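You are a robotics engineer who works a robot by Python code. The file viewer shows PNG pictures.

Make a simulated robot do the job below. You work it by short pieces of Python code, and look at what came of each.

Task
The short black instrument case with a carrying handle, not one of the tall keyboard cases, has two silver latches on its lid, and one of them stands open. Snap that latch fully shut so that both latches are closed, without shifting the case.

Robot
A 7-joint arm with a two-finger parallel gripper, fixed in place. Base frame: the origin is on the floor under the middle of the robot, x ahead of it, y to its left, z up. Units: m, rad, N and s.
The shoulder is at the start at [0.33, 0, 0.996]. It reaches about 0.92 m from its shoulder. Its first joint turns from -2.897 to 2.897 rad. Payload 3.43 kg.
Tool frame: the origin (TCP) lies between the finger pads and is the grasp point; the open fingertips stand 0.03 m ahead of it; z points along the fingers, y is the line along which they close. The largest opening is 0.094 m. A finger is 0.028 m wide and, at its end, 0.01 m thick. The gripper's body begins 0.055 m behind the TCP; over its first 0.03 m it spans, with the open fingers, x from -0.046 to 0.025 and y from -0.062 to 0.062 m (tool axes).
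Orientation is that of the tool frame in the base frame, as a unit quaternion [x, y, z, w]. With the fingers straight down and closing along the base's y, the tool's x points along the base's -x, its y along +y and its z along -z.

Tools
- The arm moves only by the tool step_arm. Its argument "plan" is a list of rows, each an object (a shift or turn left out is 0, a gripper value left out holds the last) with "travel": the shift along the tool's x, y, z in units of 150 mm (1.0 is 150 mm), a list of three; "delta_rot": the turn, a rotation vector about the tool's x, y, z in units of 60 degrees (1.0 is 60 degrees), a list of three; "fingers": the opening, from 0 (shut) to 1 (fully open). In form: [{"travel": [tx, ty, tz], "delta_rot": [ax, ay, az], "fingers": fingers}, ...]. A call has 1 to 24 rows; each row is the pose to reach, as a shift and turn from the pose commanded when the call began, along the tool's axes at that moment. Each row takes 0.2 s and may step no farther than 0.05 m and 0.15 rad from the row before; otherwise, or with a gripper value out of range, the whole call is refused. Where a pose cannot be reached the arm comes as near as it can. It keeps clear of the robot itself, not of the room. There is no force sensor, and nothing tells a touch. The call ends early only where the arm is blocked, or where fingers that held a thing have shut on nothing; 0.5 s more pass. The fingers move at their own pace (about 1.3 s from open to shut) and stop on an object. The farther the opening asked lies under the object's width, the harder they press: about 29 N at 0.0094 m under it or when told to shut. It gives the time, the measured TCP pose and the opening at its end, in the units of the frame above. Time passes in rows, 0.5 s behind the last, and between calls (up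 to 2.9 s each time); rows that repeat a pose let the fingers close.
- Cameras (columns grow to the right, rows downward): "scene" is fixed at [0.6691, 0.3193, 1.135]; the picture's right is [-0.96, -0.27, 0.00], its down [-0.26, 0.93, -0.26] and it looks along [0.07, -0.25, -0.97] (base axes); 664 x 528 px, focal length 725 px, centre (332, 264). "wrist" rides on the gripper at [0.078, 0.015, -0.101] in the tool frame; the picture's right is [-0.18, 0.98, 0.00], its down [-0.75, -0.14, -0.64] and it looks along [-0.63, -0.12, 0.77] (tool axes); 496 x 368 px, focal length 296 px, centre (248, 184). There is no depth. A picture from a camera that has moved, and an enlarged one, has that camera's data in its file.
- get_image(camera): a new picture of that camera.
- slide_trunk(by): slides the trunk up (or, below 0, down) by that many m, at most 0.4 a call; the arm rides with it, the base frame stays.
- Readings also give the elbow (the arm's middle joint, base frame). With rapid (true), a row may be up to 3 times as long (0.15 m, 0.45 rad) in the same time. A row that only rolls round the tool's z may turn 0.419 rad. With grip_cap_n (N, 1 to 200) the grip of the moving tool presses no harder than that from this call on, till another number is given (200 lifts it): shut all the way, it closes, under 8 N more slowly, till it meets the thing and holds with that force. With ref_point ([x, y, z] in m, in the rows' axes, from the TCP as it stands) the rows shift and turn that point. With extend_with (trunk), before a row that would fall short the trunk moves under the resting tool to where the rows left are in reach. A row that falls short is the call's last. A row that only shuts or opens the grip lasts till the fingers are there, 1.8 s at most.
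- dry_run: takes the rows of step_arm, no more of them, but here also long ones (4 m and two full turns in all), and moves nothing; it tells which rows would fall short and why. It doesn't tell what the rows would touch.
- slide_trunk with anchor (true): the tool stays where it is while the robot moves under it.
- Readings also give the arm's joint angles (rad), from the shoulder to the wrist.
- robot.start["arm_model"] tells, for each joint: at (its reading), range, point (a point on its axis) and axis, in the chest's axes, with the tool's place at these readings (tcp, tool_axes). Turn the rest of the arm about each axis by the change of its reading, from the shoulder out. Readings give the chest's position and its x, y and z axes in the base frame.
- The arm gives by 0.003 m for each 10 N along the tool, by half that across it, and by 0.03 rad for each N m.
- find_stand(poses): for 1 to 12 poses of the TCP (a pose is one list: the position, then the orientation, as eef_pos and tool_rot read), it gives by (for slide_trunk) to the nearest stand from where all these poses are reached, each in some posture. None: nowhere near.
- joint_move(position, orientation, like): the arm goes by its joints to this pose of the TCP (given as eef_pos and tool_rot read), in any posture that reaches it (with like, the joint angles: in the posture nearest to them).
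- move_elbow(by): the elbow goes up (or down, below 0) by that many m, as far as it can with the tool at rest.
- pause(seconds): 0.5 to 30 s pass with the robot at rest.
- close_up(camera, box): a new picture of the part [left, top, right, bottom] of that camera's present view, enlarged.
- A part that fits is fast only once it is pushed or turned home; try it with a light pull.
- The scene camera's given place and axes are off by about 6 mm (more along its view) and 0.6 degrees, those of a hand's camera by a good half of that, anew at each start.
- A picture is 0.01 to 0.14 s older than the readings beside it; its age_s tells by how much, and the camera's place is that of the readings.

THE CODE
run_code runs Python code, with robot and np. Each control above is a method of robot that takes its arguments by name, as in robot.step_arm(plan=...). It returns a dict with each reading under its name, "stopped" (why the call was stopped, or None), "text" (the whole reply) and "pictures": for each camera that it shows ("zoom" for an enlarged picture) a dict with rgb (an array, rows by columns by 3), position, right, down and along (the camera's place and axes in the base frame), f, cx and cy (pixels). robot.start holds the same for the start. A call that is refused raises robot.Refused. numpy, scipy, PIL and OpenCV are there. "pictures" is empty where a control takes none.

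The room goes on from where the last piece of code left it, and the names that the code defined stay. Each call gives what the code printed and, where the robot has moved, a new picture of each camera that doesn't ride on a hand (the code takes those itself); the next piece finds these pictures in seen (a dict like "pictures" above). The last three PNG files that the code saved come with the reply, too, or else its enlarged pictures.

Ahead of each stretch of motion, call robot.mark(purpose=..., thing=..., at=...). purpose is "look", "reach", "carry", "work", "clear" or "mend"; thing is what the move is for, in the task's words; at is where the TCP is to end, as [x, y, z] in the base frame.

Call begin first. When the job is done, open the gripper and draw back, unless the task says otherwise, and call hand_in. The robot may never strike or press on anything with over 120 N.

Request:
begin()

```text
The code runs in /workdir/runs/start0.
t: 0.0
eef_pos: [0.4791, 0.1949, 0.5256]
tool_rot: [0.001, 1.0, 0.001, -0.001]
grip_width: 0.094
joint angles: [-0.525, -0.321, -0.51, 2.274, -0.169, -1.986, 0.944]
elbow: [0.2471, -0.0266, 0.6326]
trunk travel left (down, up): [-0.191, 0.419]
chest position: [0.3302, 0.0, 0.9944]
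chest axes: [[1.0, -0.0002, -0.0001], [0.0002, 1.0, -0.0001], [0.0001, 0.0001, 1.0]]
at 0 s; pictures: scene
```

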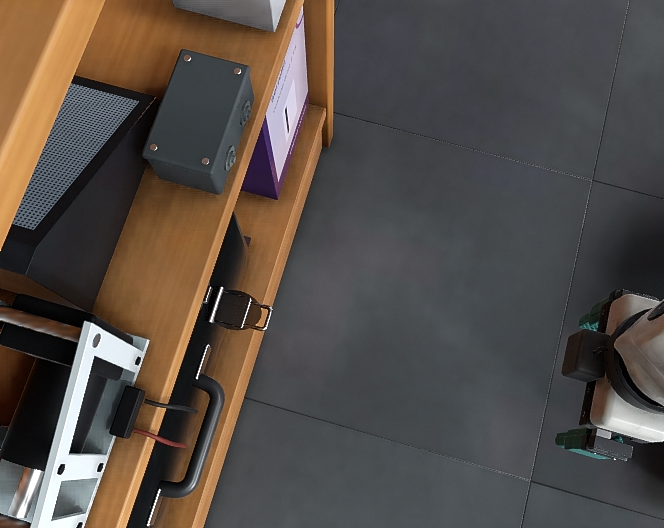

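```python
from PIL import Image
import json
print({k:v for k,v in robot.start.items() if k not in('pictures',)})
def save(p,name,scale=1):
    im=Image.fromarray(np.asarray(p['rgb']).astype(np.uint8))
    if scale!=1: im=im.resize((int(im.width*scale),int(im.height*scale)),Image.LANCZOS)
    im.save(name)
w=robot.get_image(camera='wrist')['pictures']['wrist']
save(w,'w0.png',2)
z=robot.close_up(camera='scene',box=[180,255,300,365])['pictures']['zoom']
save(z,'z0.png')
z2=robot.close_up(camera='scene',box=[80,190,400,528])['pictures']['zoom']
save(z2,'z1.png')
for p in (w,z,z2): print({k:v for k,v in p.items() if k!='rgb'}, p['rgb'].shape)
```

```text
{'stopped': None, 'text': 't: 0.0\neef_pos: [0.4791, 0.1949, 0.5256]\ntool_rot: [0.001, 1.0, 0.001, -0.001]\ngrip_width: 0.094\njoint angles: [-0.525, -0.321, -0.51, 2.274, -0.169, -1.986, 0.944]\nelbow: [0.2471, -0.0266, 0.6326]\ntrunk travel left (down, up): [-0.191, 0.419]\nchest position: [0.3302, 0.0, 0.9944]\nchest axes: [[1.0, -0.0002, -0.0001], [0.0002, 1.0, -0.0001], [0.0001, 0.0001, 1.0]]', 't': 0.0, 'eef_pos': [0.4791, 0.1949, 0.5256], 'tool_rot': [0.001, 1.0, 0.001, -0.001], 'grip_width': 0.094, 'joint angles': [-0.525, -0.321, -0.51, 2.274, -0.169, -1.986, 0.944], 'elbow': [0.2471, -0.0266, 0.6326], 'trunk travel left (down, up)': [-0.191, 0.419], 'chest position': [0.3302, 0.0, 0.9944], 'chest axes': [[1.0, -0.0002, -0.0001], [0.0002, 1.0, -0.0001], [0.0001, 0.0001, 1.0]], 'arm_model': {'at': [-0.52482, -0.32079, -0.50911, 2.27364, -0.16877, -1.98601, 0.9437], 'range': [[-2.86234, 2.86234], [-1.15192, 2.16421], [-2.56563, 2.56563], [0.03491, 2.56563], [-2.86234, 2.86234], [-2.00713, 2.00713], [-3.00197, 3.00197]], 'point': [[-0.0001, -0.0001, 0.1002], [-0.0001, -0.0001, 0.0002], [-0.0304, -0.0176, -0.1054], [-0.0835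, -0.0272, -0.3622], [-0.0233, 0.0665, -0.3535], [0.1492, 0.1943, -0.2633], [0.1492, 0.1943, -0.3333]], 'axis': [[0.0001, 0.0001, -1.0], [0.5011, -0.8654, 0.0], [-0.2727, -0.1579, -0.949], [0.8379, -0.5238, -0.1536], [0.5371, 0.7408, 0.4034], [0.8096, -0.587, 0.0001], [0.0001, 0.0, -1.0]], 'slides': [False, False, False, False, False, False, False], 'tcp': [0.1492, 0.1943, -0.4683], 'tool_axes': [[-1.0, 0.0003, -0.0001], [0.0003, 1.0, 0.0], [0.0001, 0.0, -1.0]]}}
{'position': array([0.4016, 0.209 , 0.628 ]), 'right': array([ 1.849e-01,  9.827e-01, -8.000e-04]), 'down': array([ 0.7537, -0.1412,  0.6418]), 'along': array([ 0.6306, -0.1193, -0.7668]), 'f': 296.0, 'cx': 248.0, 'cy': 184.0, 'age_s': 0.037} (368, 496, 3)
{'position': array([0.6691, 0.3193, 1.135 ]), 'right': array([-0.9637, -0.2668,  0.    ]), 'down': array([-0.2577,  0.9307, -0.2595]), 'along': array([ 0.0692, -0.2501, -0.9657]), 'f': 3481.6, 'cx': 773.6, 'cy': 43.2, 'age_s': 0.061} (528, 664, 3)
{'position': array([0.6691, 0.3193, 1.135 ]), 'right': array([-0.9637, -0.2668,  0.    ]), 'down': array([-0.2577,  0.9307, -0.2595]), 'along': array([ 0.0692, -0.2501, -0.9657]), 'f': 1133.1, 'cx': 475.7, 'cy': 115.6, 'age_s': 0.061} (528, 664, 3)
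at 0 s; pictures: w0.png, z0.png, z1.png
```

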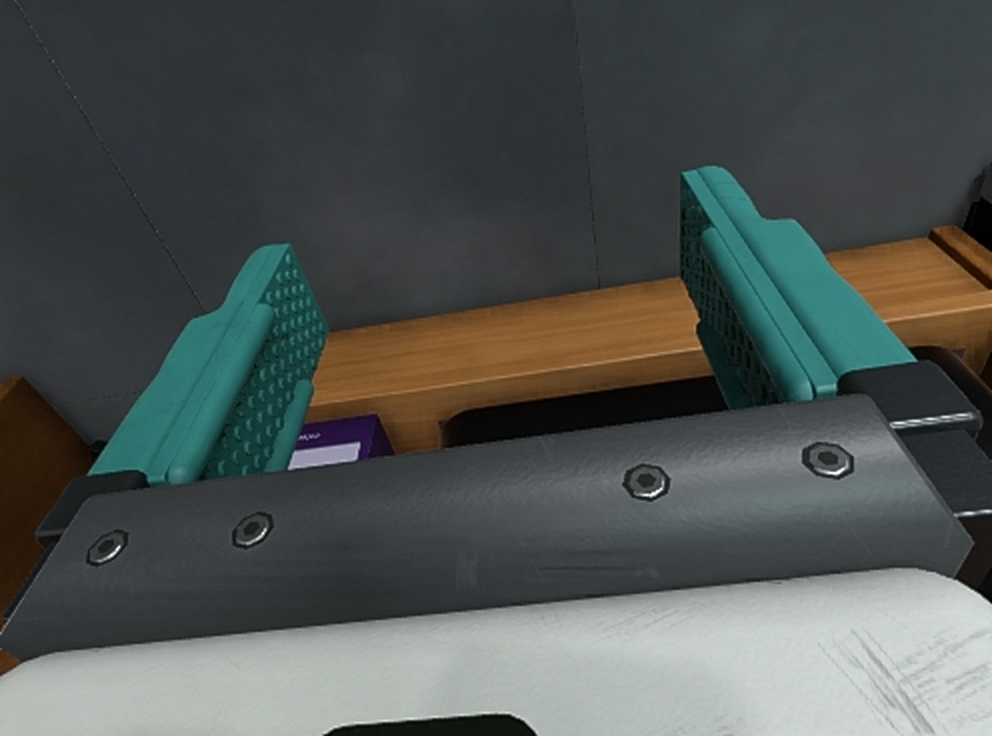

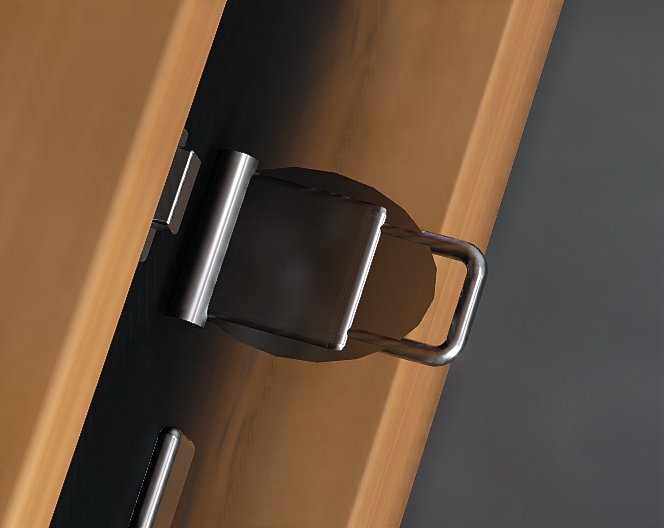

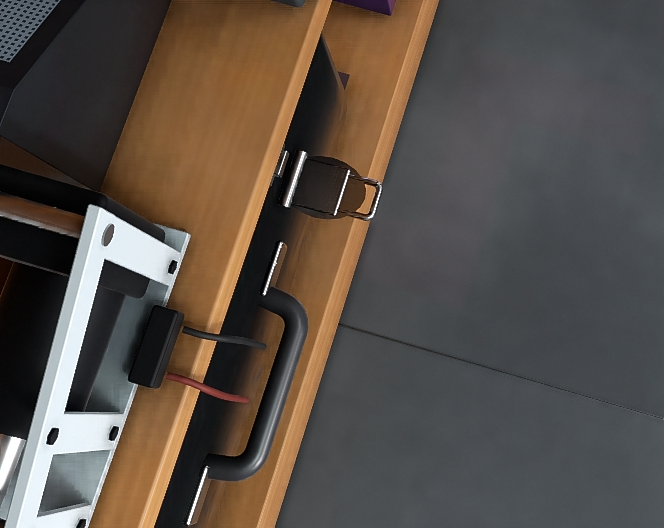

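```python
s=robot.get_image(camera='scene')['pictures']['scene']
def ray(p,u,v):
    d=np.array(p['along'])+np.array(p['right'])*(u-p['cx'])/p['f']+np.array(p['down'])*(v-p['cy'])/p['f']
    return np.array(p['position']),d/np.linalg.norm(d)
def hit(p,u,v,ax,val):
    o,d=ray(p,u,v); return o+d*(val-o[ax])/d[ax]
def proj(p,X):
    d=np.array(X)-p['position']; zz=d@p['along']
    return np.array([p['cx']+p['f']*(d@p['right'])/zz,p['cy']+p['f']*(d@p['down'])/zz])
np.set_printoptions(precision=4,suppress=True)
print('plinth floor', hit(w,330/2,331/2,2,0),hit(w,680/2,278/2,2,0),hit(w,930/2,238/2,2,0))
for zz in (0.05,0.08,0.1,0.12):
    print(zz,'top edge wrist',hit(w,312/2,405/2,2,zz),hit(w,700/2,347/2,2,zz),'scene',hit(s,325,110,2,zz),hit(s,207,527,2,zz))
print('side foot', hit(s,333,147,2,0))
for zz in (0.3,0.35,0.4,0.45,0.5,0.55):
    print(zz,'shelf edge',hit(s,302,5,2,zz),hit(s,127,527,2,zz),'hinge',hit(z,240,155,2,zz),hit(z,187,322,2,zz))
save(s,'s.png',2)
z3=robot.close_up(camera='wrist',box=[124,100,372,284])['pictures']['zoom']; save(z3,'z3.png')
```

```text
plinth floor [ 0.8155 -0.0915  0.    ] [0.8181 0.3598 0.    ] [0.8169 0.646  0.    ]
0.05 top edge wrist [ 0.8951 -0.136   0.05  ] [0.8901 0.3732 0.05  ] scene [ 0.8278 -0.2111  0.05  ] [0.8143 0.4558 0.05  ]
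0.08 top edge wrist [ 0.8695 -0.1181  0.08  ] [0.8648 0.3647 0.08  ] scene [ 0.8234 -0.1964  0.08  ] [0.8103 0.4521 0.08  ]
0.1 top edge wrist [ 0.8524 -0.1061  0.1   ] [0.8479 0.359  0.1   ] scene [ 0.8205 -0.1866  0.1   ] [0.8076 0.4495 0.1   ]
0.12 top edge wrist [ 0.8353 -0.0942  0.12  ] [0.831  0.3533 0.12  ] scene [ 0.8176 -0.1769  0.12  ] [0.8049 0.447  0.12  ]
side foot [ 0.8036 -0.1729  0.    ]
0.3 shelf edge [ 0.8614 -0.2272  0.3   ] [0.8646 0.4476 0.3   ] hinge [0.8479 0.1656 0.3   ] [0.8476 0.2087 0.3   ]
0.35 shelf edge [ 0.8499 -0.1945  0.35  ] [0.8529 0.4399 0.35  ] hinge [0.8372 0.1748 0.35  ] [0.837  0.2154 0.35  ]
0.4 shelf edge [ 0.8384 -0.1618  0.4   ] [0.8412 0.4322 0.4   ] hinge [0.8265 0.184  0.4   ] [0.8263 0.222  0.4   ]
0.45 shelf edge [ 0.8269 -0.129   0.45  ] [0.8295 0.4245 0.45  ] hinge [0.8158 0.1932 0.45  ] [0.8156 0.2286 0.45  ]
0.5 shelf edge [ 0.8154 -0.0963  0.5   ] [0.8178 0.4168 0.5   ] hinge [0.8051 0.2024 0.5   ] [0.8049 0.2352 0.5   ]
0.55 shelf edge [ 0.8038 -0.0636  0.55  ] [0.8061 0.4092 0.55  ] hinge [0.7944 0.2116 0.55  ] [0.7942 0.2418 0.55  ]
at 0 s; pictures: s.png, z3.png
```

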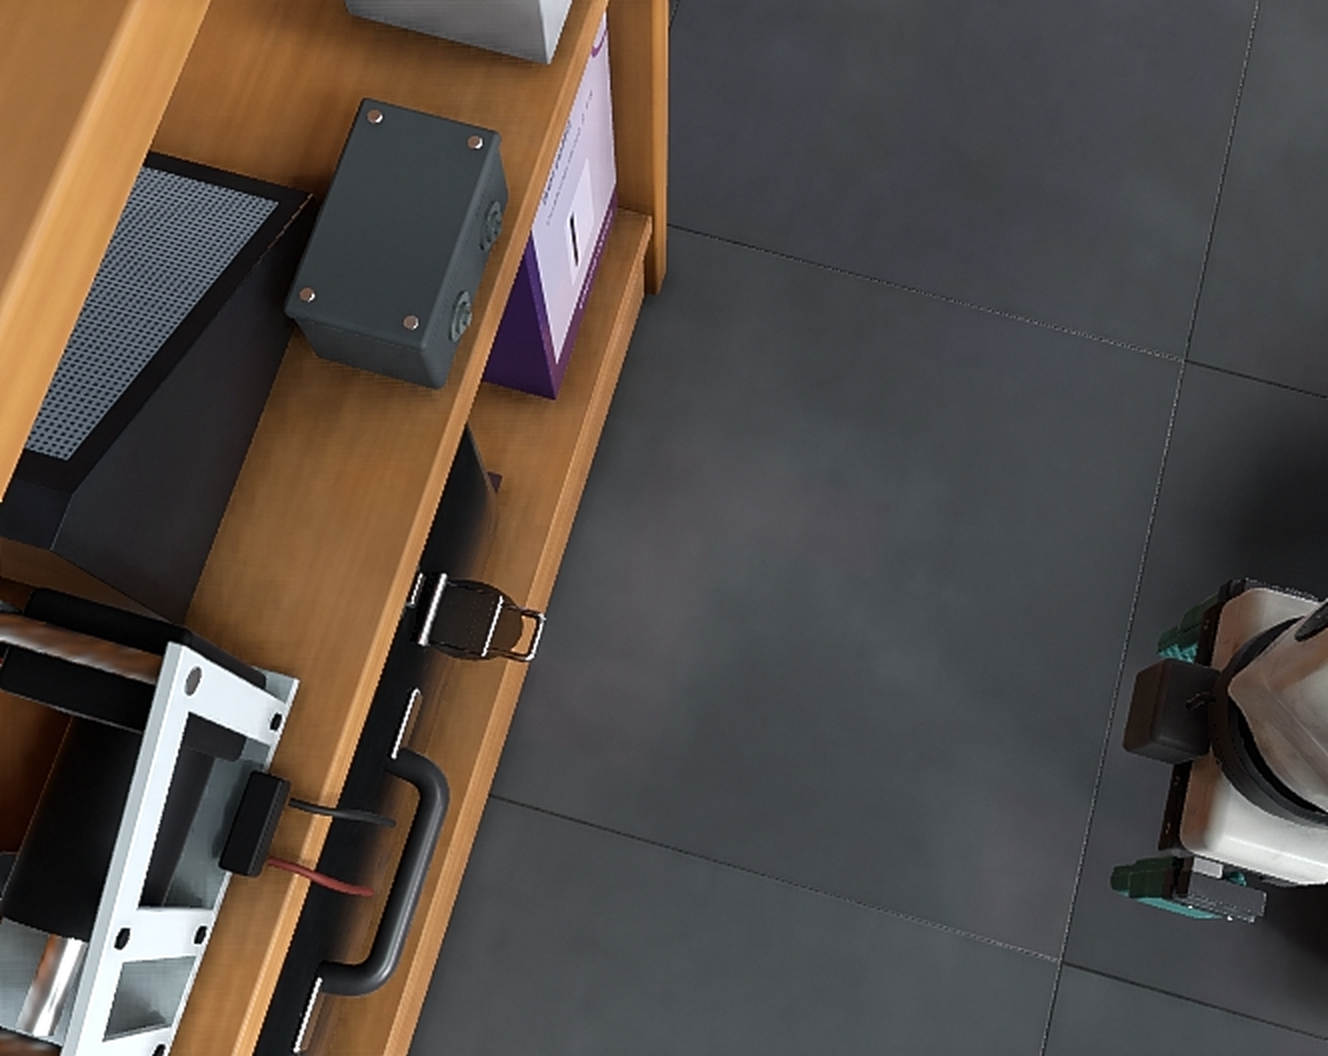

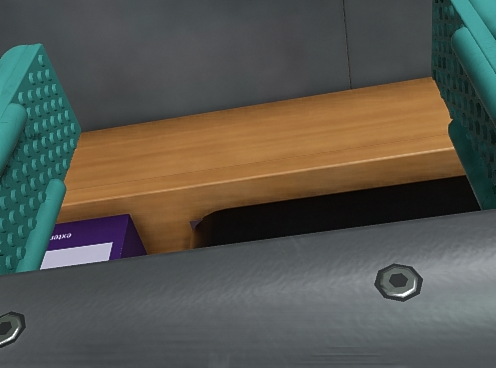

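```python
from scipy.spatial.transform import Rotation as R, Slerp
def Rp(tilt_deg):
    # fingers toward +x, tilted down by tilt; closing along y
    t=np.radians(tilt_deg); zt=np.array([np.cos(t),0,-np.sin(t)]); yt=np.array([0,1.,0]); return R.from_matrix(np.c_[np.cross(yt,zt),yt,zt])
cur_p=np.array(robot.start['eef_pos']); cur_R=R.from_quat(robot.start['tool_rot'])
def rows_for(poses):
    out=[]
    for p,Rr,g in poses:
        r={'travel':(cur_R.inv().apply(np.array(p)-cur_p)/0.15).tolist(),'delta_rot':((cur_R.inv()*Rr).as_rotvec()/np.radians(60)).tolist()}
        if g is not None: r['fingers']=float(g)
        out.append(r)
    return out
def seg(p0,R0,p1,R1,n,g=None,ease=True):
    sl=Slerp([0,1],R.concatenate([R0,R1])); o=[]
    for i in range(1,n+1):
        a=i/n
        if ease: a=0.5*a+0.5*(3*a*a-2*a**3)
        o.append((np.array(p0)+(np.array(p1)-p0)*a,sl(a),g))
    return o
for tilt in (0,10,20):
    q=Rp(tilt).as_quat().tolist()
    print(tilt,robot.find_stand(poses=[[0.68,0.19,0.32]+q,[0.77,0.19,0.29]+q,[0.81,0.19,0.38]+q])['text'])
    ps=seg(cur_p,cur_R,[0.68,0.19,0.34],Rp(tilt),14,0)+[([0.77,0.19,0.30],Rp(tilt),0),([0.81,0.19,0.38],Rp(tilt),0)]
    print(robot.dry_run(plan=rows_for(ps))['text'])
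```

```text
0 by: -0.1
would fall short: row 15, 16 (row 15: the arm is stretched; short by 0.084 m and 0.0 rad; another posture of the arm reaches the last pose; with extend_with the robot looks for a place from which the rows are in reach)
10 by: -0.1
would fall short: row 15 (row 15: the arm is stretched; short by 0.03 m and 0.0 rad; another posture of the arm reaches the last pose; with extend_with the robot looks for a place from which the rows are in reach)
20 by: -0.1
every row is in reach
at 0 s; pictures: scene
```

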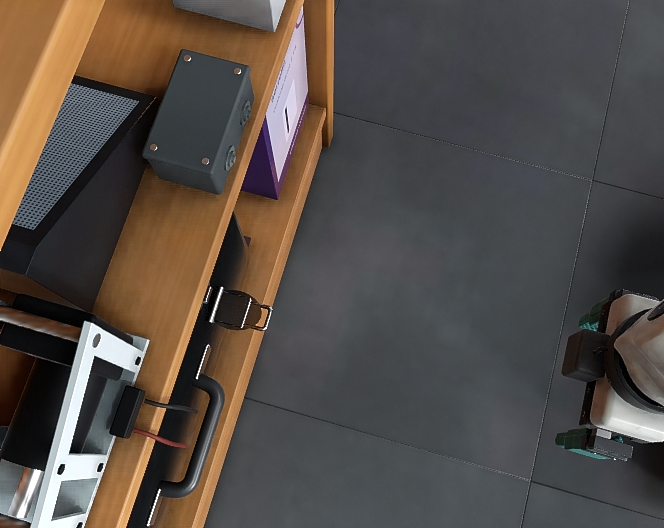

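```python
robot.mark(purpose='reach',thing='open latch of the short black case',at=[0.68,0.19,0.32])
r=robot.slide_trunk(by=-0.13); print(r['text'])
cur_p=np.array(r['eef_pos']); cur_R=R.from_quat(r['tool_rot'])
ps=seg(cur_p,cur_R,[0.68,0.19,0.32],Rp(5),13,None)
d=robot.dry_run(plan=rows_for(ps+[([0.77,0.19,0.28],Rp(5),0),([0.81,0.19,0.38],Rp(5),0)]))['text']; print(d)
def go(ps,**kw):
    global cur_p,cur_R
    r=robot.step_arm(plan=rows_for(ps),**kw)
    print(r['text'])
    if r['stopped']: cur_p=np.array(r['eef_pos']); cur_R=R.from_quat(r['tool_rot'])
    else: cur_p=np.array(ps[-1][0]); cur_R=ps[-1][1]
    return r
if 'every row' in d:
    r=go(ps)
    w1=robot.get_image(camera='wrist')['pictures']['wrist']; save(w1,'w1.png',2)
```

```text
t: 2.1
eef_pos: [0.4798, 0.194, 0.3971]
tool_rot: [0.001, 1.0, 0.001, -0.001]
grip_width: 0.094
joint angles: [-0.527, -0.319, -0.508, 2.274, -0.168, -1.988, 0.944]
elbow: [0.2472, -0.0283, 0.5004]
trunk travel left (down, up): [-0.061, 0.549]
chest position: [0.3292, -0.0004, 0.8664]
chest axes: [[1.0, 0.0, -0.0001], [0.0, 1.0, -0.0001], [0.0001, 0.0001, 1.0]]
every row is in reach
t: 5.1
eef_pos: [0.6795, 0.1908, 0.3204]
tool_rot: [0.002, 0.737, -0.001, 0.676]
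grip_width: 0.094
joint angles: [-0.742, -0.239, -0.045, 1.244, -1.986, -0.881, 2.248]
elbow: [0.2904, -0.0353, 0.4974]
joints allow a turn about the tool's z of: [0.698, -5.585]
trunk travel left (down, up): [-0.061, 0.549]
chest position: [0.3292, -0.0004, 0.8664]
chest axes: [[1.0, 0.0, -0.0001], [0.0, 1.0, -0.0001], [0.0001, 0.0001, 1.0]]
at 5 s; pictures: scene, w1.png
```

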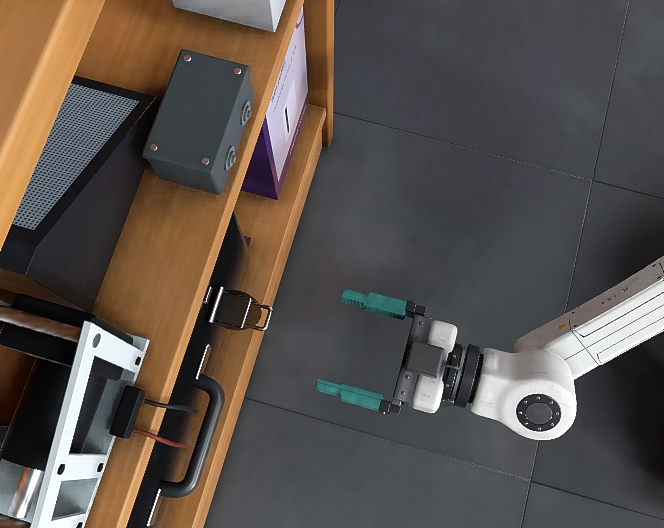

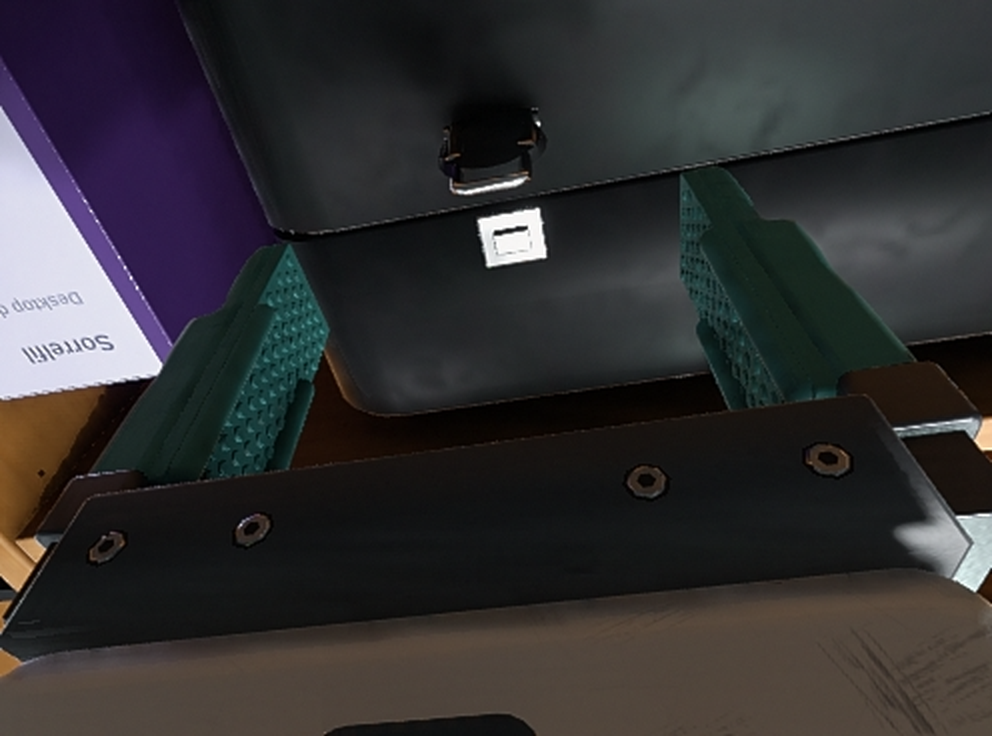

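```python
wz=robot.close_up(camera='wrist',box=[185,42,315,138])['pictures']['zoom']
def saveg(p,name,scale=2,g=0.55):
    a=(np.asarray(p['rgb'])/255.)**g*255
    save({'rgb':a},name,scale)
saveg(wz,'wz.png')
sz=robot.close_up(camera='scene',box=[185,264,295,352])['pictures']['zoom']; saveg(sz,'sz.png',2,0.7)
sf=robot.close_up(camera='scene',box=[290,280,450,420])['pictures']['zoom']; saveg(sf,'sf.png',2,0.7)
print({k:v for k,v in wz.items() if k!='rgb'})
```

```text
{'position': array([0.5737, 0.2051, 0.251 ]), 'right': array([0.018 , 0.9827, 0.1848]), 'down': array([-0.5743, -0.1411,  0.8064]), 'along': array([ 0.8185, -0.1205,  0.5617]), 'f': 1129.5, 'cx': 240.4, 'cy': 542.6, 'age_s': 0.028}
at 5 s; pictures: wz.png, sz.png, sf.png
```

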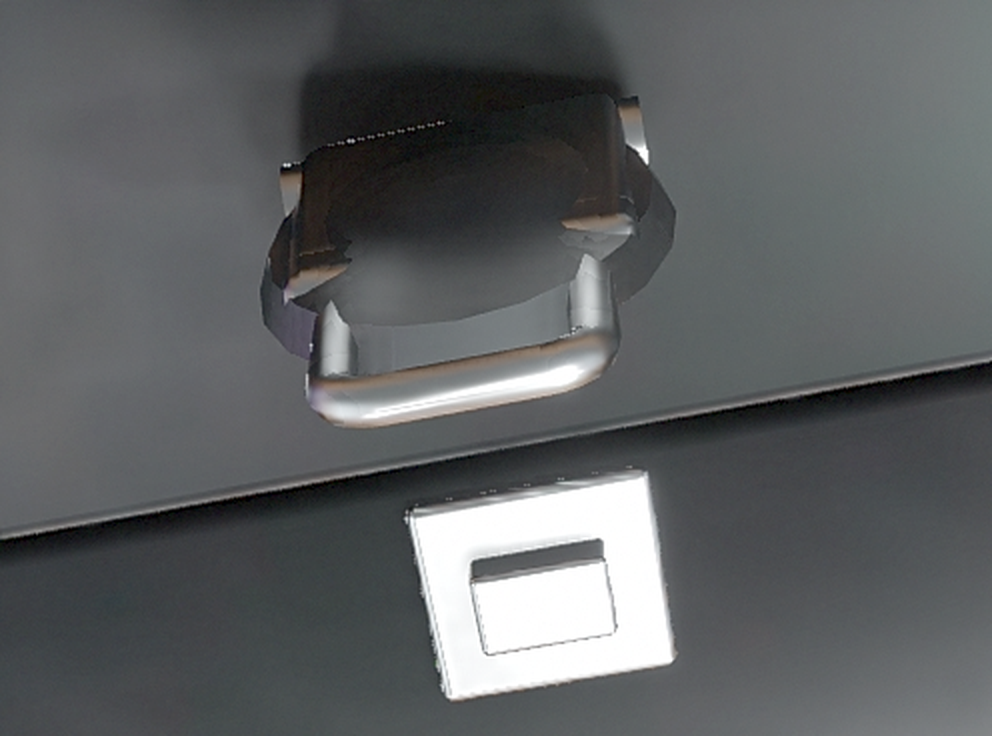

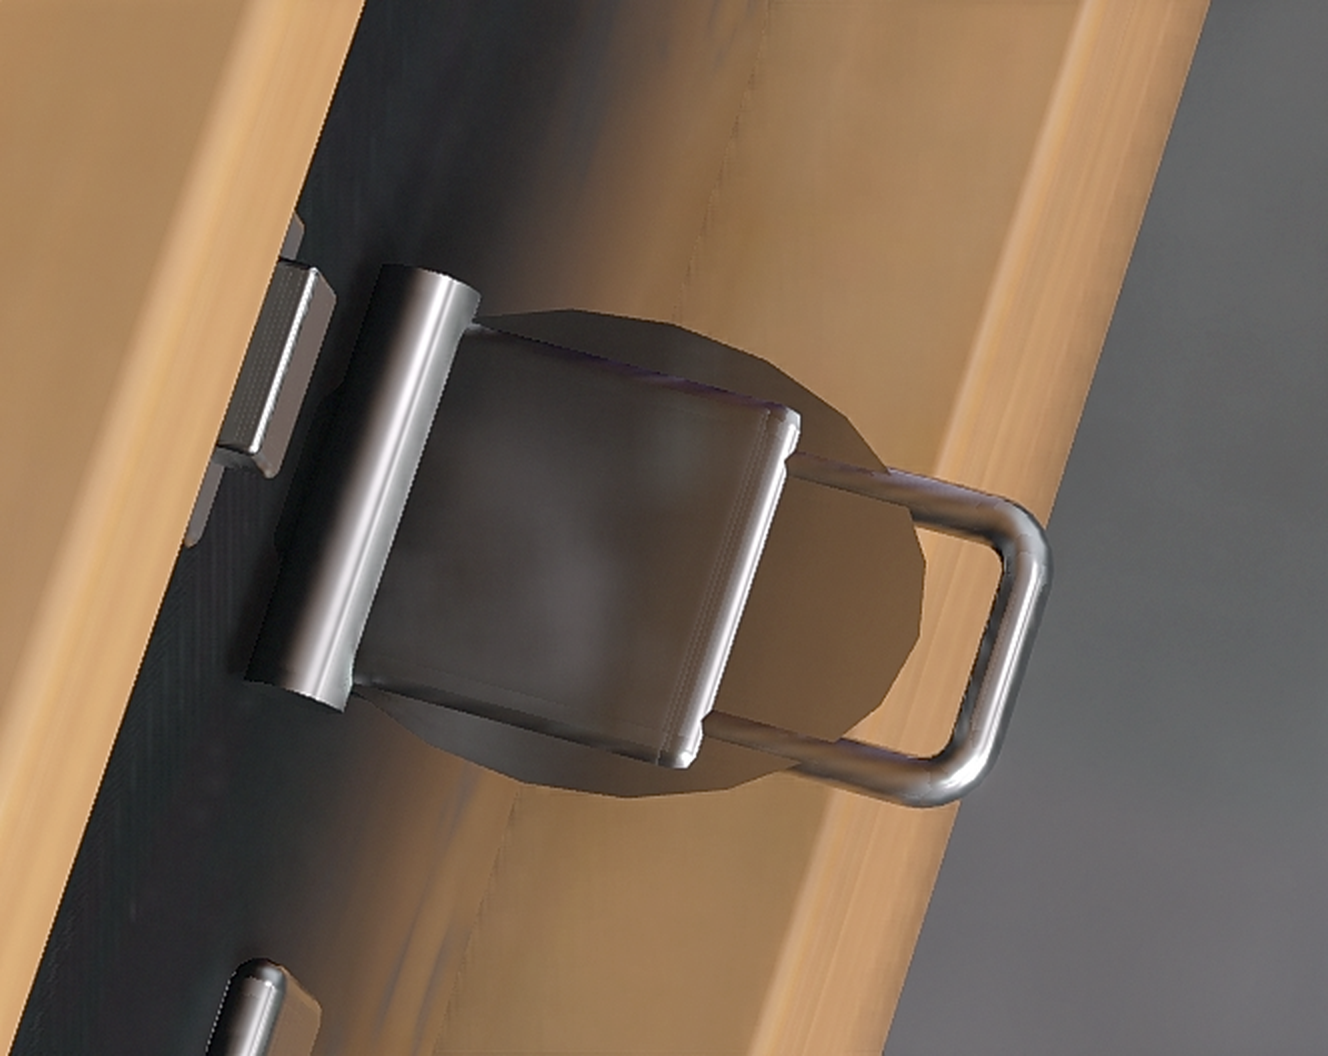

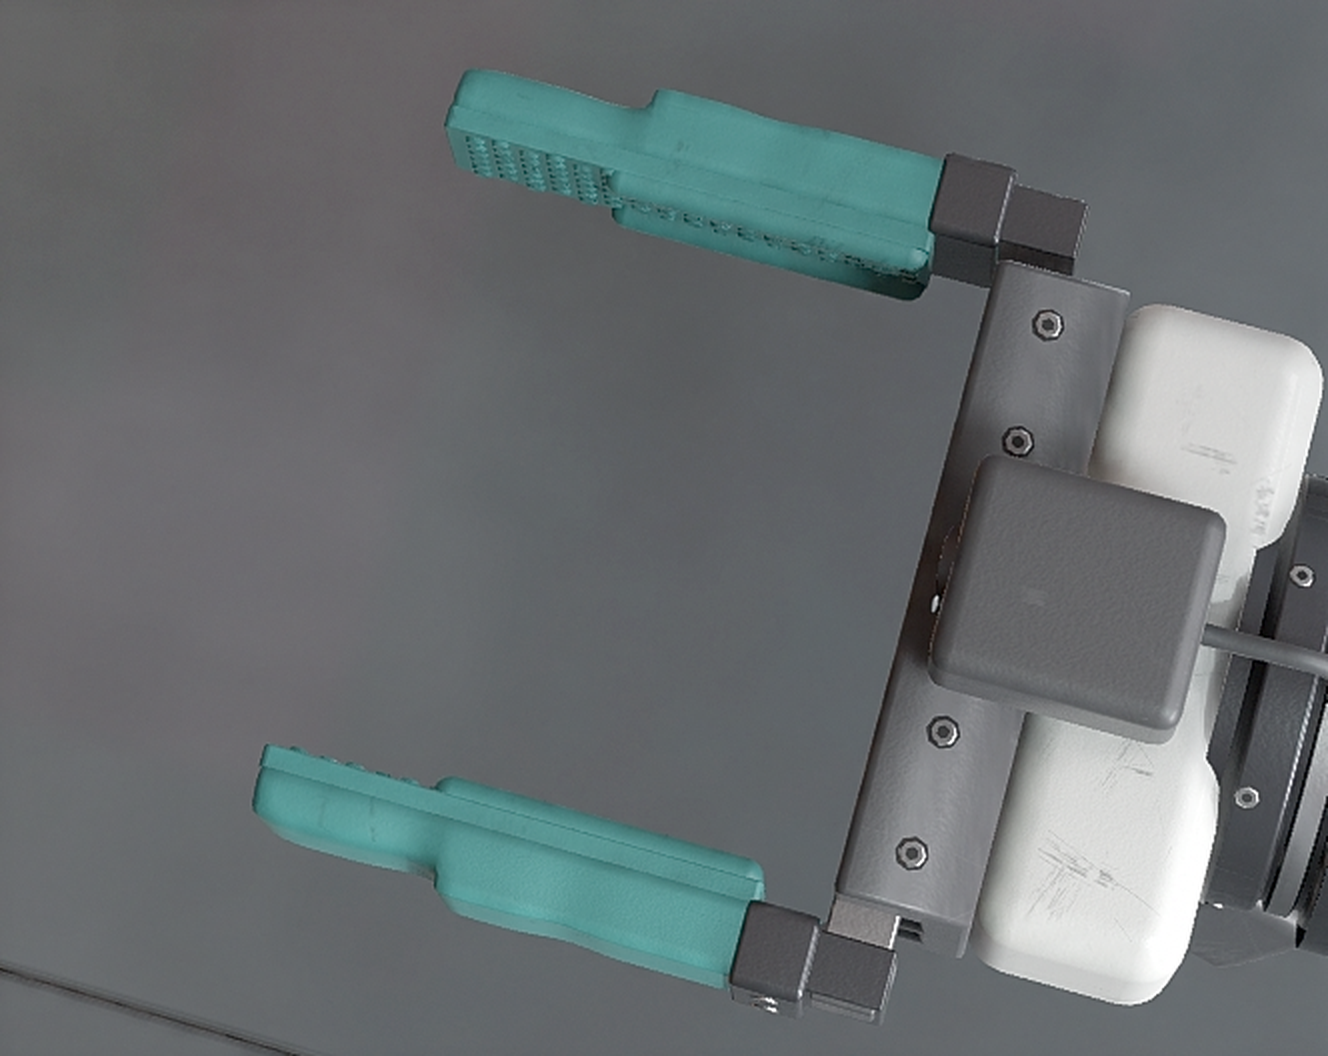

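```python
def tri(*obs):
    A=np.zeros((3,3));b=np.zeros(3);L=[]
    for p,u,v in obs:
        o,d=ray(p,u,v);M=np.eye(3)-np.outer(d,d);A+=M;b+=M@o;L.append((M,o))
    X=np.linalg.solve(A,b); return X,[round(float(np.linalg.norm(M@(X-o))),4) for M,o in L]
P=np.array(r['eef_pos']);Q=R.from_quat(r['tool_rot'])
for nm,a,b in (('-y top',(445,125),(329,330)),('+y top',(266,745),(681,278)),('-y bot',(458,168),(290,243))):
    X,e=tri((sf,a[0]/2,a[1]/2),(w1,b[0]/2,b[1]/2)); print(nm,X,Q.inv().apply(X-P),e)
for t in ([-.014,-.047,.03],[-.014,.047,.03],[.014,-.047,.03],[.014,.047,.03]):
    X=P+Q.apply(t); print(t,proj(sf,X)*2,proj(w1,X)*2)
for nm,a,b in (('hinge -y',(432,283),(290,195)),('hinge +y',(295,693),(640,132)),('loop end',(1003,662),(463,382)),('catch top -y',(318,268),(484,655)),('catch top +y',(256,452),(616,632)),('catch bot -y',(336,295),(472,583)),('catch bot +y',(273,477),(606,560)),('plate end -y',(798,420),(288,292)),('plate end +y',(688,765),(635,228))):
    print(nm,*tri((sz,a[0]/2,a[1]/2),(wz,b[0]/2,b[1]/2)))
```

```text
-y top [0.7072 0.1438 0.323 ] [-0.0051 -0.0469  0.0276] [0.0003, 0.0003]
+y top [0.7082 0.2384 0.3243] [-0.0063  0.0477  0.0281] [0.0025, 0.0025]
-y bot [0.7046 0.1442 0.297 ] [ 0.0211 -0.0466  0.0273] [0.0002, 0.0002]
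[-0.014, -0.047, 0.03] [424.4194 107.8052] [341.3301 350.9105]
[-0.014, 0.047, 0.03] [251.4039 712.7155] [686.2563 298.0704]
[0.014, -0.047, 0.03] [437.8407 151.5141] [301.9926 263.8032]
[0.014, 0.047, 0.03] [270.8161 738.0682] [688.5083 197.1083]
hinge -y [0.8457 0.1672 0.3104] [0.0007, 0.0007]
hinge +y [0.846  0.2086 0.3109] [0.0014, 0.0014]
loop end [0.7807 0.1886 0.315 ] [0.001, 0.001]
catch top -y [0.8434 0.1792 0.3695] [0.0009, 0.0009]
catch top +y [0.8436 0.1966 0.3694] [0.0012, 0.0012]
catch bot -y [0.8433 0.1795 0.3596] [0.0009, 0.0009]
catch bot +y [0.8436 0.1968 0.3597] [0.0012, 0.0012]
plate end -y [0.8072 0.1706 0.3111] [0.001, 0.001]
plate end +y [0.8075 0.2059 0.3114] [0.0008, 0.0008]
at 5 s; pictures: none, as the robot has not moved
```

```python
from scipy.optimize import least_squares
def corr(p,c):
    B=np.c_[p['right'],p['down'],p['along']]
    B2=B@R.from_rotvec(c[3:]).as_matrix()
    q=dict(p); q['position']=p['position']+B@c[:3]; q['right'],q['down'],q['along']=B2.T
    return q
known=[('s',sf,(445,125),P+Q.apply([-.014,-.047,.03])),('s',sf,(266,745),P+Q.apply([-.014,.047,.03])),('s',sf,(458,168),P+Q.apply([.014,-.047,.03])),
('w',w1,(329,330),P+Q.apply([-.014,-.047,.03])),('w',w1,(681,278),P+Q.apply([-.014,.047,.03])),('w',w1,(290,243),P+Q.apply([.014,-.047,.03])),('w',w1,(681,173),P+Q.apply([.014,.047,.03]))]
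pairs={nm:[('s',sz,a),('w',wz,b)] for nm,a,b in (('hinge -y',(432,283),(290,195)),('hinge +y',(295,693),(640,132)),('loop end',(1003,662),(463,382)),('catch top -y',(318,268),(484,655)),('catch top +y',(256,452),(616,632)),('catch bot -y',(336,295),(472,583)),('catch bot +y',(273,477),(606,560)))}
def fit():
    names=list(pairs)
    X0=[tri(*[(p,a[0]/2,a[1]/2) for k,p,a in pairs[n]])[0] for n in names]
    def res(x):
        C={'s':x[:6],'w':x[6:12]}
        o=list(x[:6]/[.004,.004,.008,.007,.007,.007])+list(x[6:12]/[.0025,.0025,.004,.004,.004,.004])
        def e(k,p,a,X,sg):
            q=corr(p,C[k]); return list((proj(q,X)-np.array(a)/2)/p['f']*np.linalg.norm(X-p['position'])/sg)
        for k,p,a,X in known:o+=e(k,p,a,X,.001)
        for i,n in enumerate(names):
            for k,p,a in pairs[n]:o+=e(k,p,a,x[12+3*i:15+3*i],.0007)
        return np.array(o)
    so=least_squares(res,np.r_[np.zeros(12),np.ravel(X0)],x_scale=.001)
    print(so.x[:6],so.x[6:12],so.cost)
    for i,n in enumerate(names):print(n,so.x[12+3*i:15+3*i])
    return {'s':so.x[:6],'w':so.x[6:12]}
C=fit()
wc=corr(wz,C['w'])
for nm,a in (('catch plate',(410,512)),('catch plate',(645,472)),('catch plate',(447,698)),('catch plate',(673,660)),('seam',(520,440))): print(nm,hit(wc,a[0]/2,a[1]/2,0,0.853))
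```

```text
[-0.0007 -0.0012  0.0076  0.0016 -0.0027 -0.0015] [ 0.0021  0.0046  0.0022 -0.0021  0.0007 -0.0007] 4.412293211846441
hinge -y [0.847  0.1672 0.317 ]
hinge +y [0.8471 0.2084 0.3174]
loop end [0.7829 0.1885 0.3219]
catch top -y [0.8442 0.1794 0.3764]
catch top +y [0.8443 0.1967 0.3763]
catch bot -y [0.8442 0.1796 0.3665]
catch bot +y [0.8444 0.1969 0.3665]
catch plate [0.853  0.1727 0.3591]
catch plate [0.853  0.2032 0.3592]
catch plate [0.853  0.1724 0.3856]
catch plate [0.853  0.2032 0.3854]
seam [0.853  0.1883 0.3523]
at 5 s; pictures: none, as the robot has not moved
```

```python
RT=Rp(5)
edge=RT.apply([-.014,0,.03])   # top edge of the fingertips from the TCP
goal=np.array([0.802,0.188,0.298])-edge
robot.mark(purpose='reach',thing='open latch of the short black case',at=goal.tolist())
p0=cur_p.copy(); c1=np.array([0.715,0.188,goal[2]-0.002])
ps=[]
for i in range(1,8):
    a=i/7; ps.append(((1-a)**2*p0+2*a*(1-a)*c1+a*a*goal,RT,0))
r=go(ps)
w2=robot.get_image(camera='wrist')['pictures']['wrist']; saveg(w2,'w2.png',2,0.7)
wz2=robot.close_up(camera='wrist',box=[165,70,335,196])['pictures']['zoom']; saveg(wz2,'wz2.png')
sz2=robot.close_up(camera='scene',box=[185,264,295,352])['pictures']['zoom']; saveg(sz2,'sz2.png',2,0.7)
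```

```text
t: 7.0
eef_pos: [0.7715, 0.1882, 0.2871]
tool_rot: [0.0, 0.736, -0.001, 0.677]
grip_width: 0.0
joint angles: [-0.7, -0.019, 0.164, 0.942, -2.293, -0.744, 2.498]
elbow: [0.3579, 0.0155, 0.4946]
joints allow a turn about the tool's z of: [0.524, -5.411]
trunk travel left (down, up): [-0.061, 0.549]
chest position: [0.3292, -0.0004, 0.8664]
chest axes: [[1.0, 0.0, -0.0001], [0.0, 1.0, -0.0001], [0.0001, 0.0001, 1.0]]
at 7 s; pictures: scene, w2.png, wz2.png, sz2.png
```

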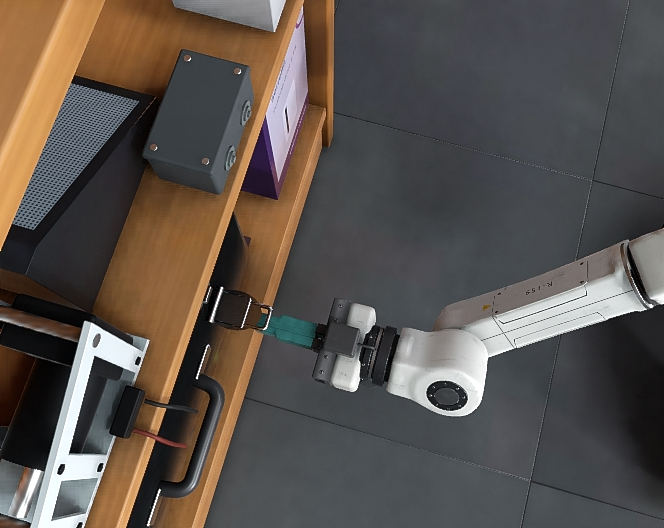

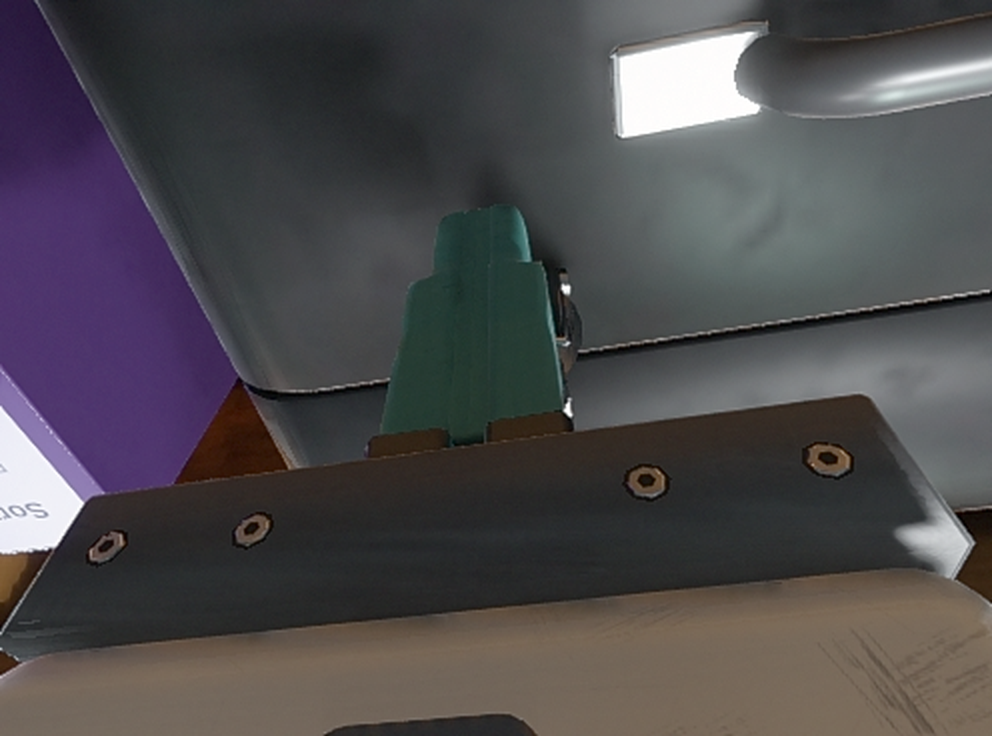

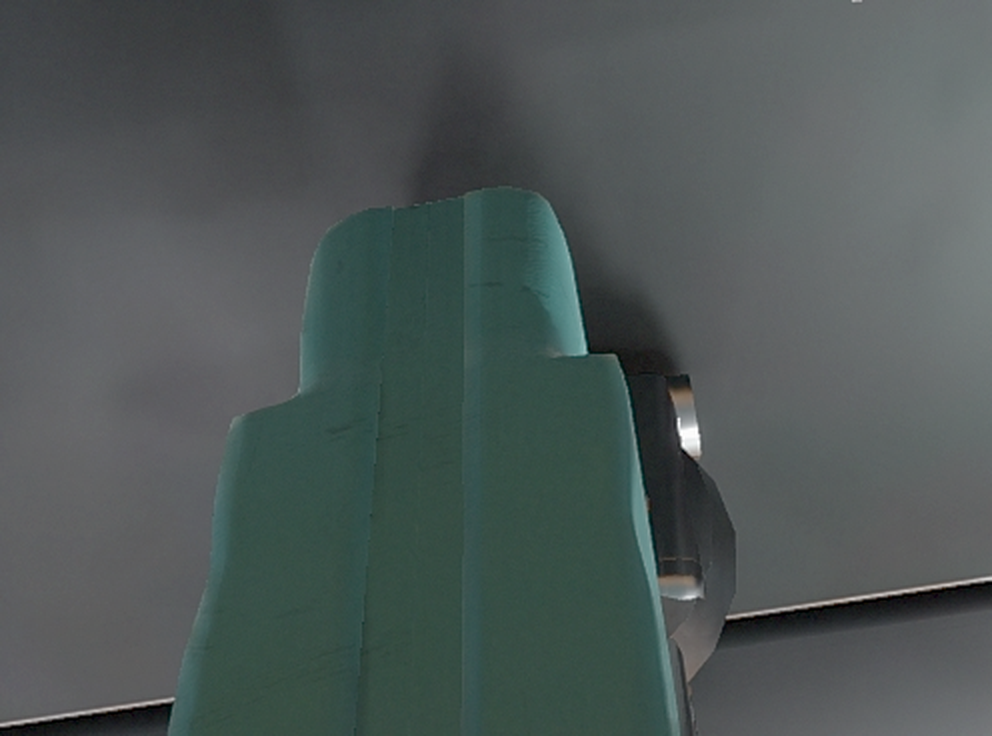

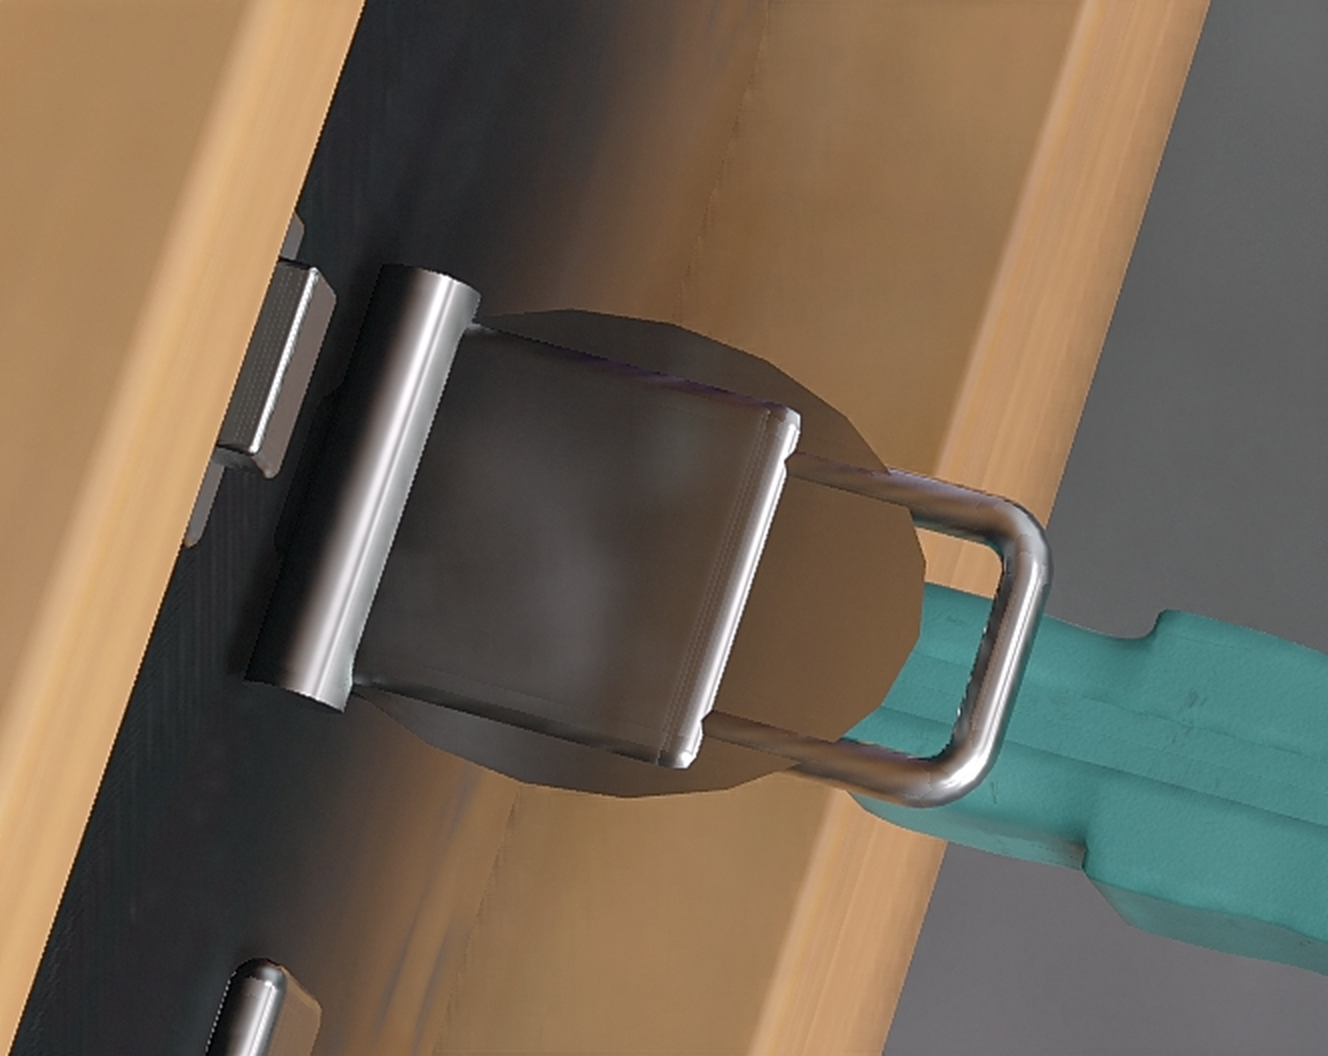

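```python
print(proj(corr(wz2,C['w']),[0.8471,0.2084,0.3174])*2)
pairs['hinge +y'].append(('w',wz2,(695,415)))
C=fit()
H=np.array([0.847,0.188,0.317])
pts=[np.array([0.804,0.188,0.308])]+[H+0.043*np.array([-np.sin(a),0,np.cos(a)]) for a in np.radians([89,77,65,54,44,35,28,22])]
ps=[(p-edge,RT,0) for p in pts]
robot.mark(purpose='work',thing='open latch of the short black case',at=ps[-1][0].tolist())
r=go(ps); print(cur_p)
def look(tag):
    a=robot.get_image(camera='wrist')['pictures']['wrist']; saveg(a,f'w{tag}.png',2,0.7)
    b=robot.close_up(camera='wrist',box=[165,70,335,196])['pictures']['zoom']; saveg(b,f'wz{tag}.png',2,0.8)
    c=robot.close_up(camera='scene',box=[185,264,295,352])['pictures']['zoom']; saveg(c,f'sz{tag}.png',2,0.7)
    return a,b,c
w3,wz3,sz3=look(3)
```

```text
[691.556  392.7141]
[-0.0009 -0.001   0.0118  0.0014 -0.0022 -0.002 ] [ 0.0021  0.004   0.0031 -0.0046  0.0008 -0.0006] 7.477968510868556
hinge -y [0.846  0.1674 0.3173]
hinge +y [0.8457 0.2084 0.3184]
loop end [0.7823 0.1885 0.322 ]
catch top -y [0.8433 0.1794 0.3764]
catch top +y [0.8434 0.1966 0.3763]
catch bot -y [0.8432 0.1797 0.3665]
catch bot +y [0.8435 0.1968 0.3665]
t: 9.2
eef_pos: [0.8, 0.1884, 0.3449]
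tool_rot: [0.0, 0.736, -0.001, 0.677]
grip_width: 0.0
joint angles: [-0.679, -0.044, 0.155, 1.155, -2.121, -0.623, 2.272]
elbow: [0.3508, 0.0075, 0.4932]
joints allow a turn about the tool's z of: [0.698, -5.236]
trunk travel left (down, up): [-0.061, 0.549]
chest position: [0.3293, -0.0004, 0.8663]
chest axes: [[1.0, -0.0001, -0.0001], [0.0001, 1.0, -0.0001], [0.0001, 0.0001, 1.0]]
[0.7998 0.188  0.3455]
at 9 s; pictures: scene, w3.png, wz3.png, sz3.png
```

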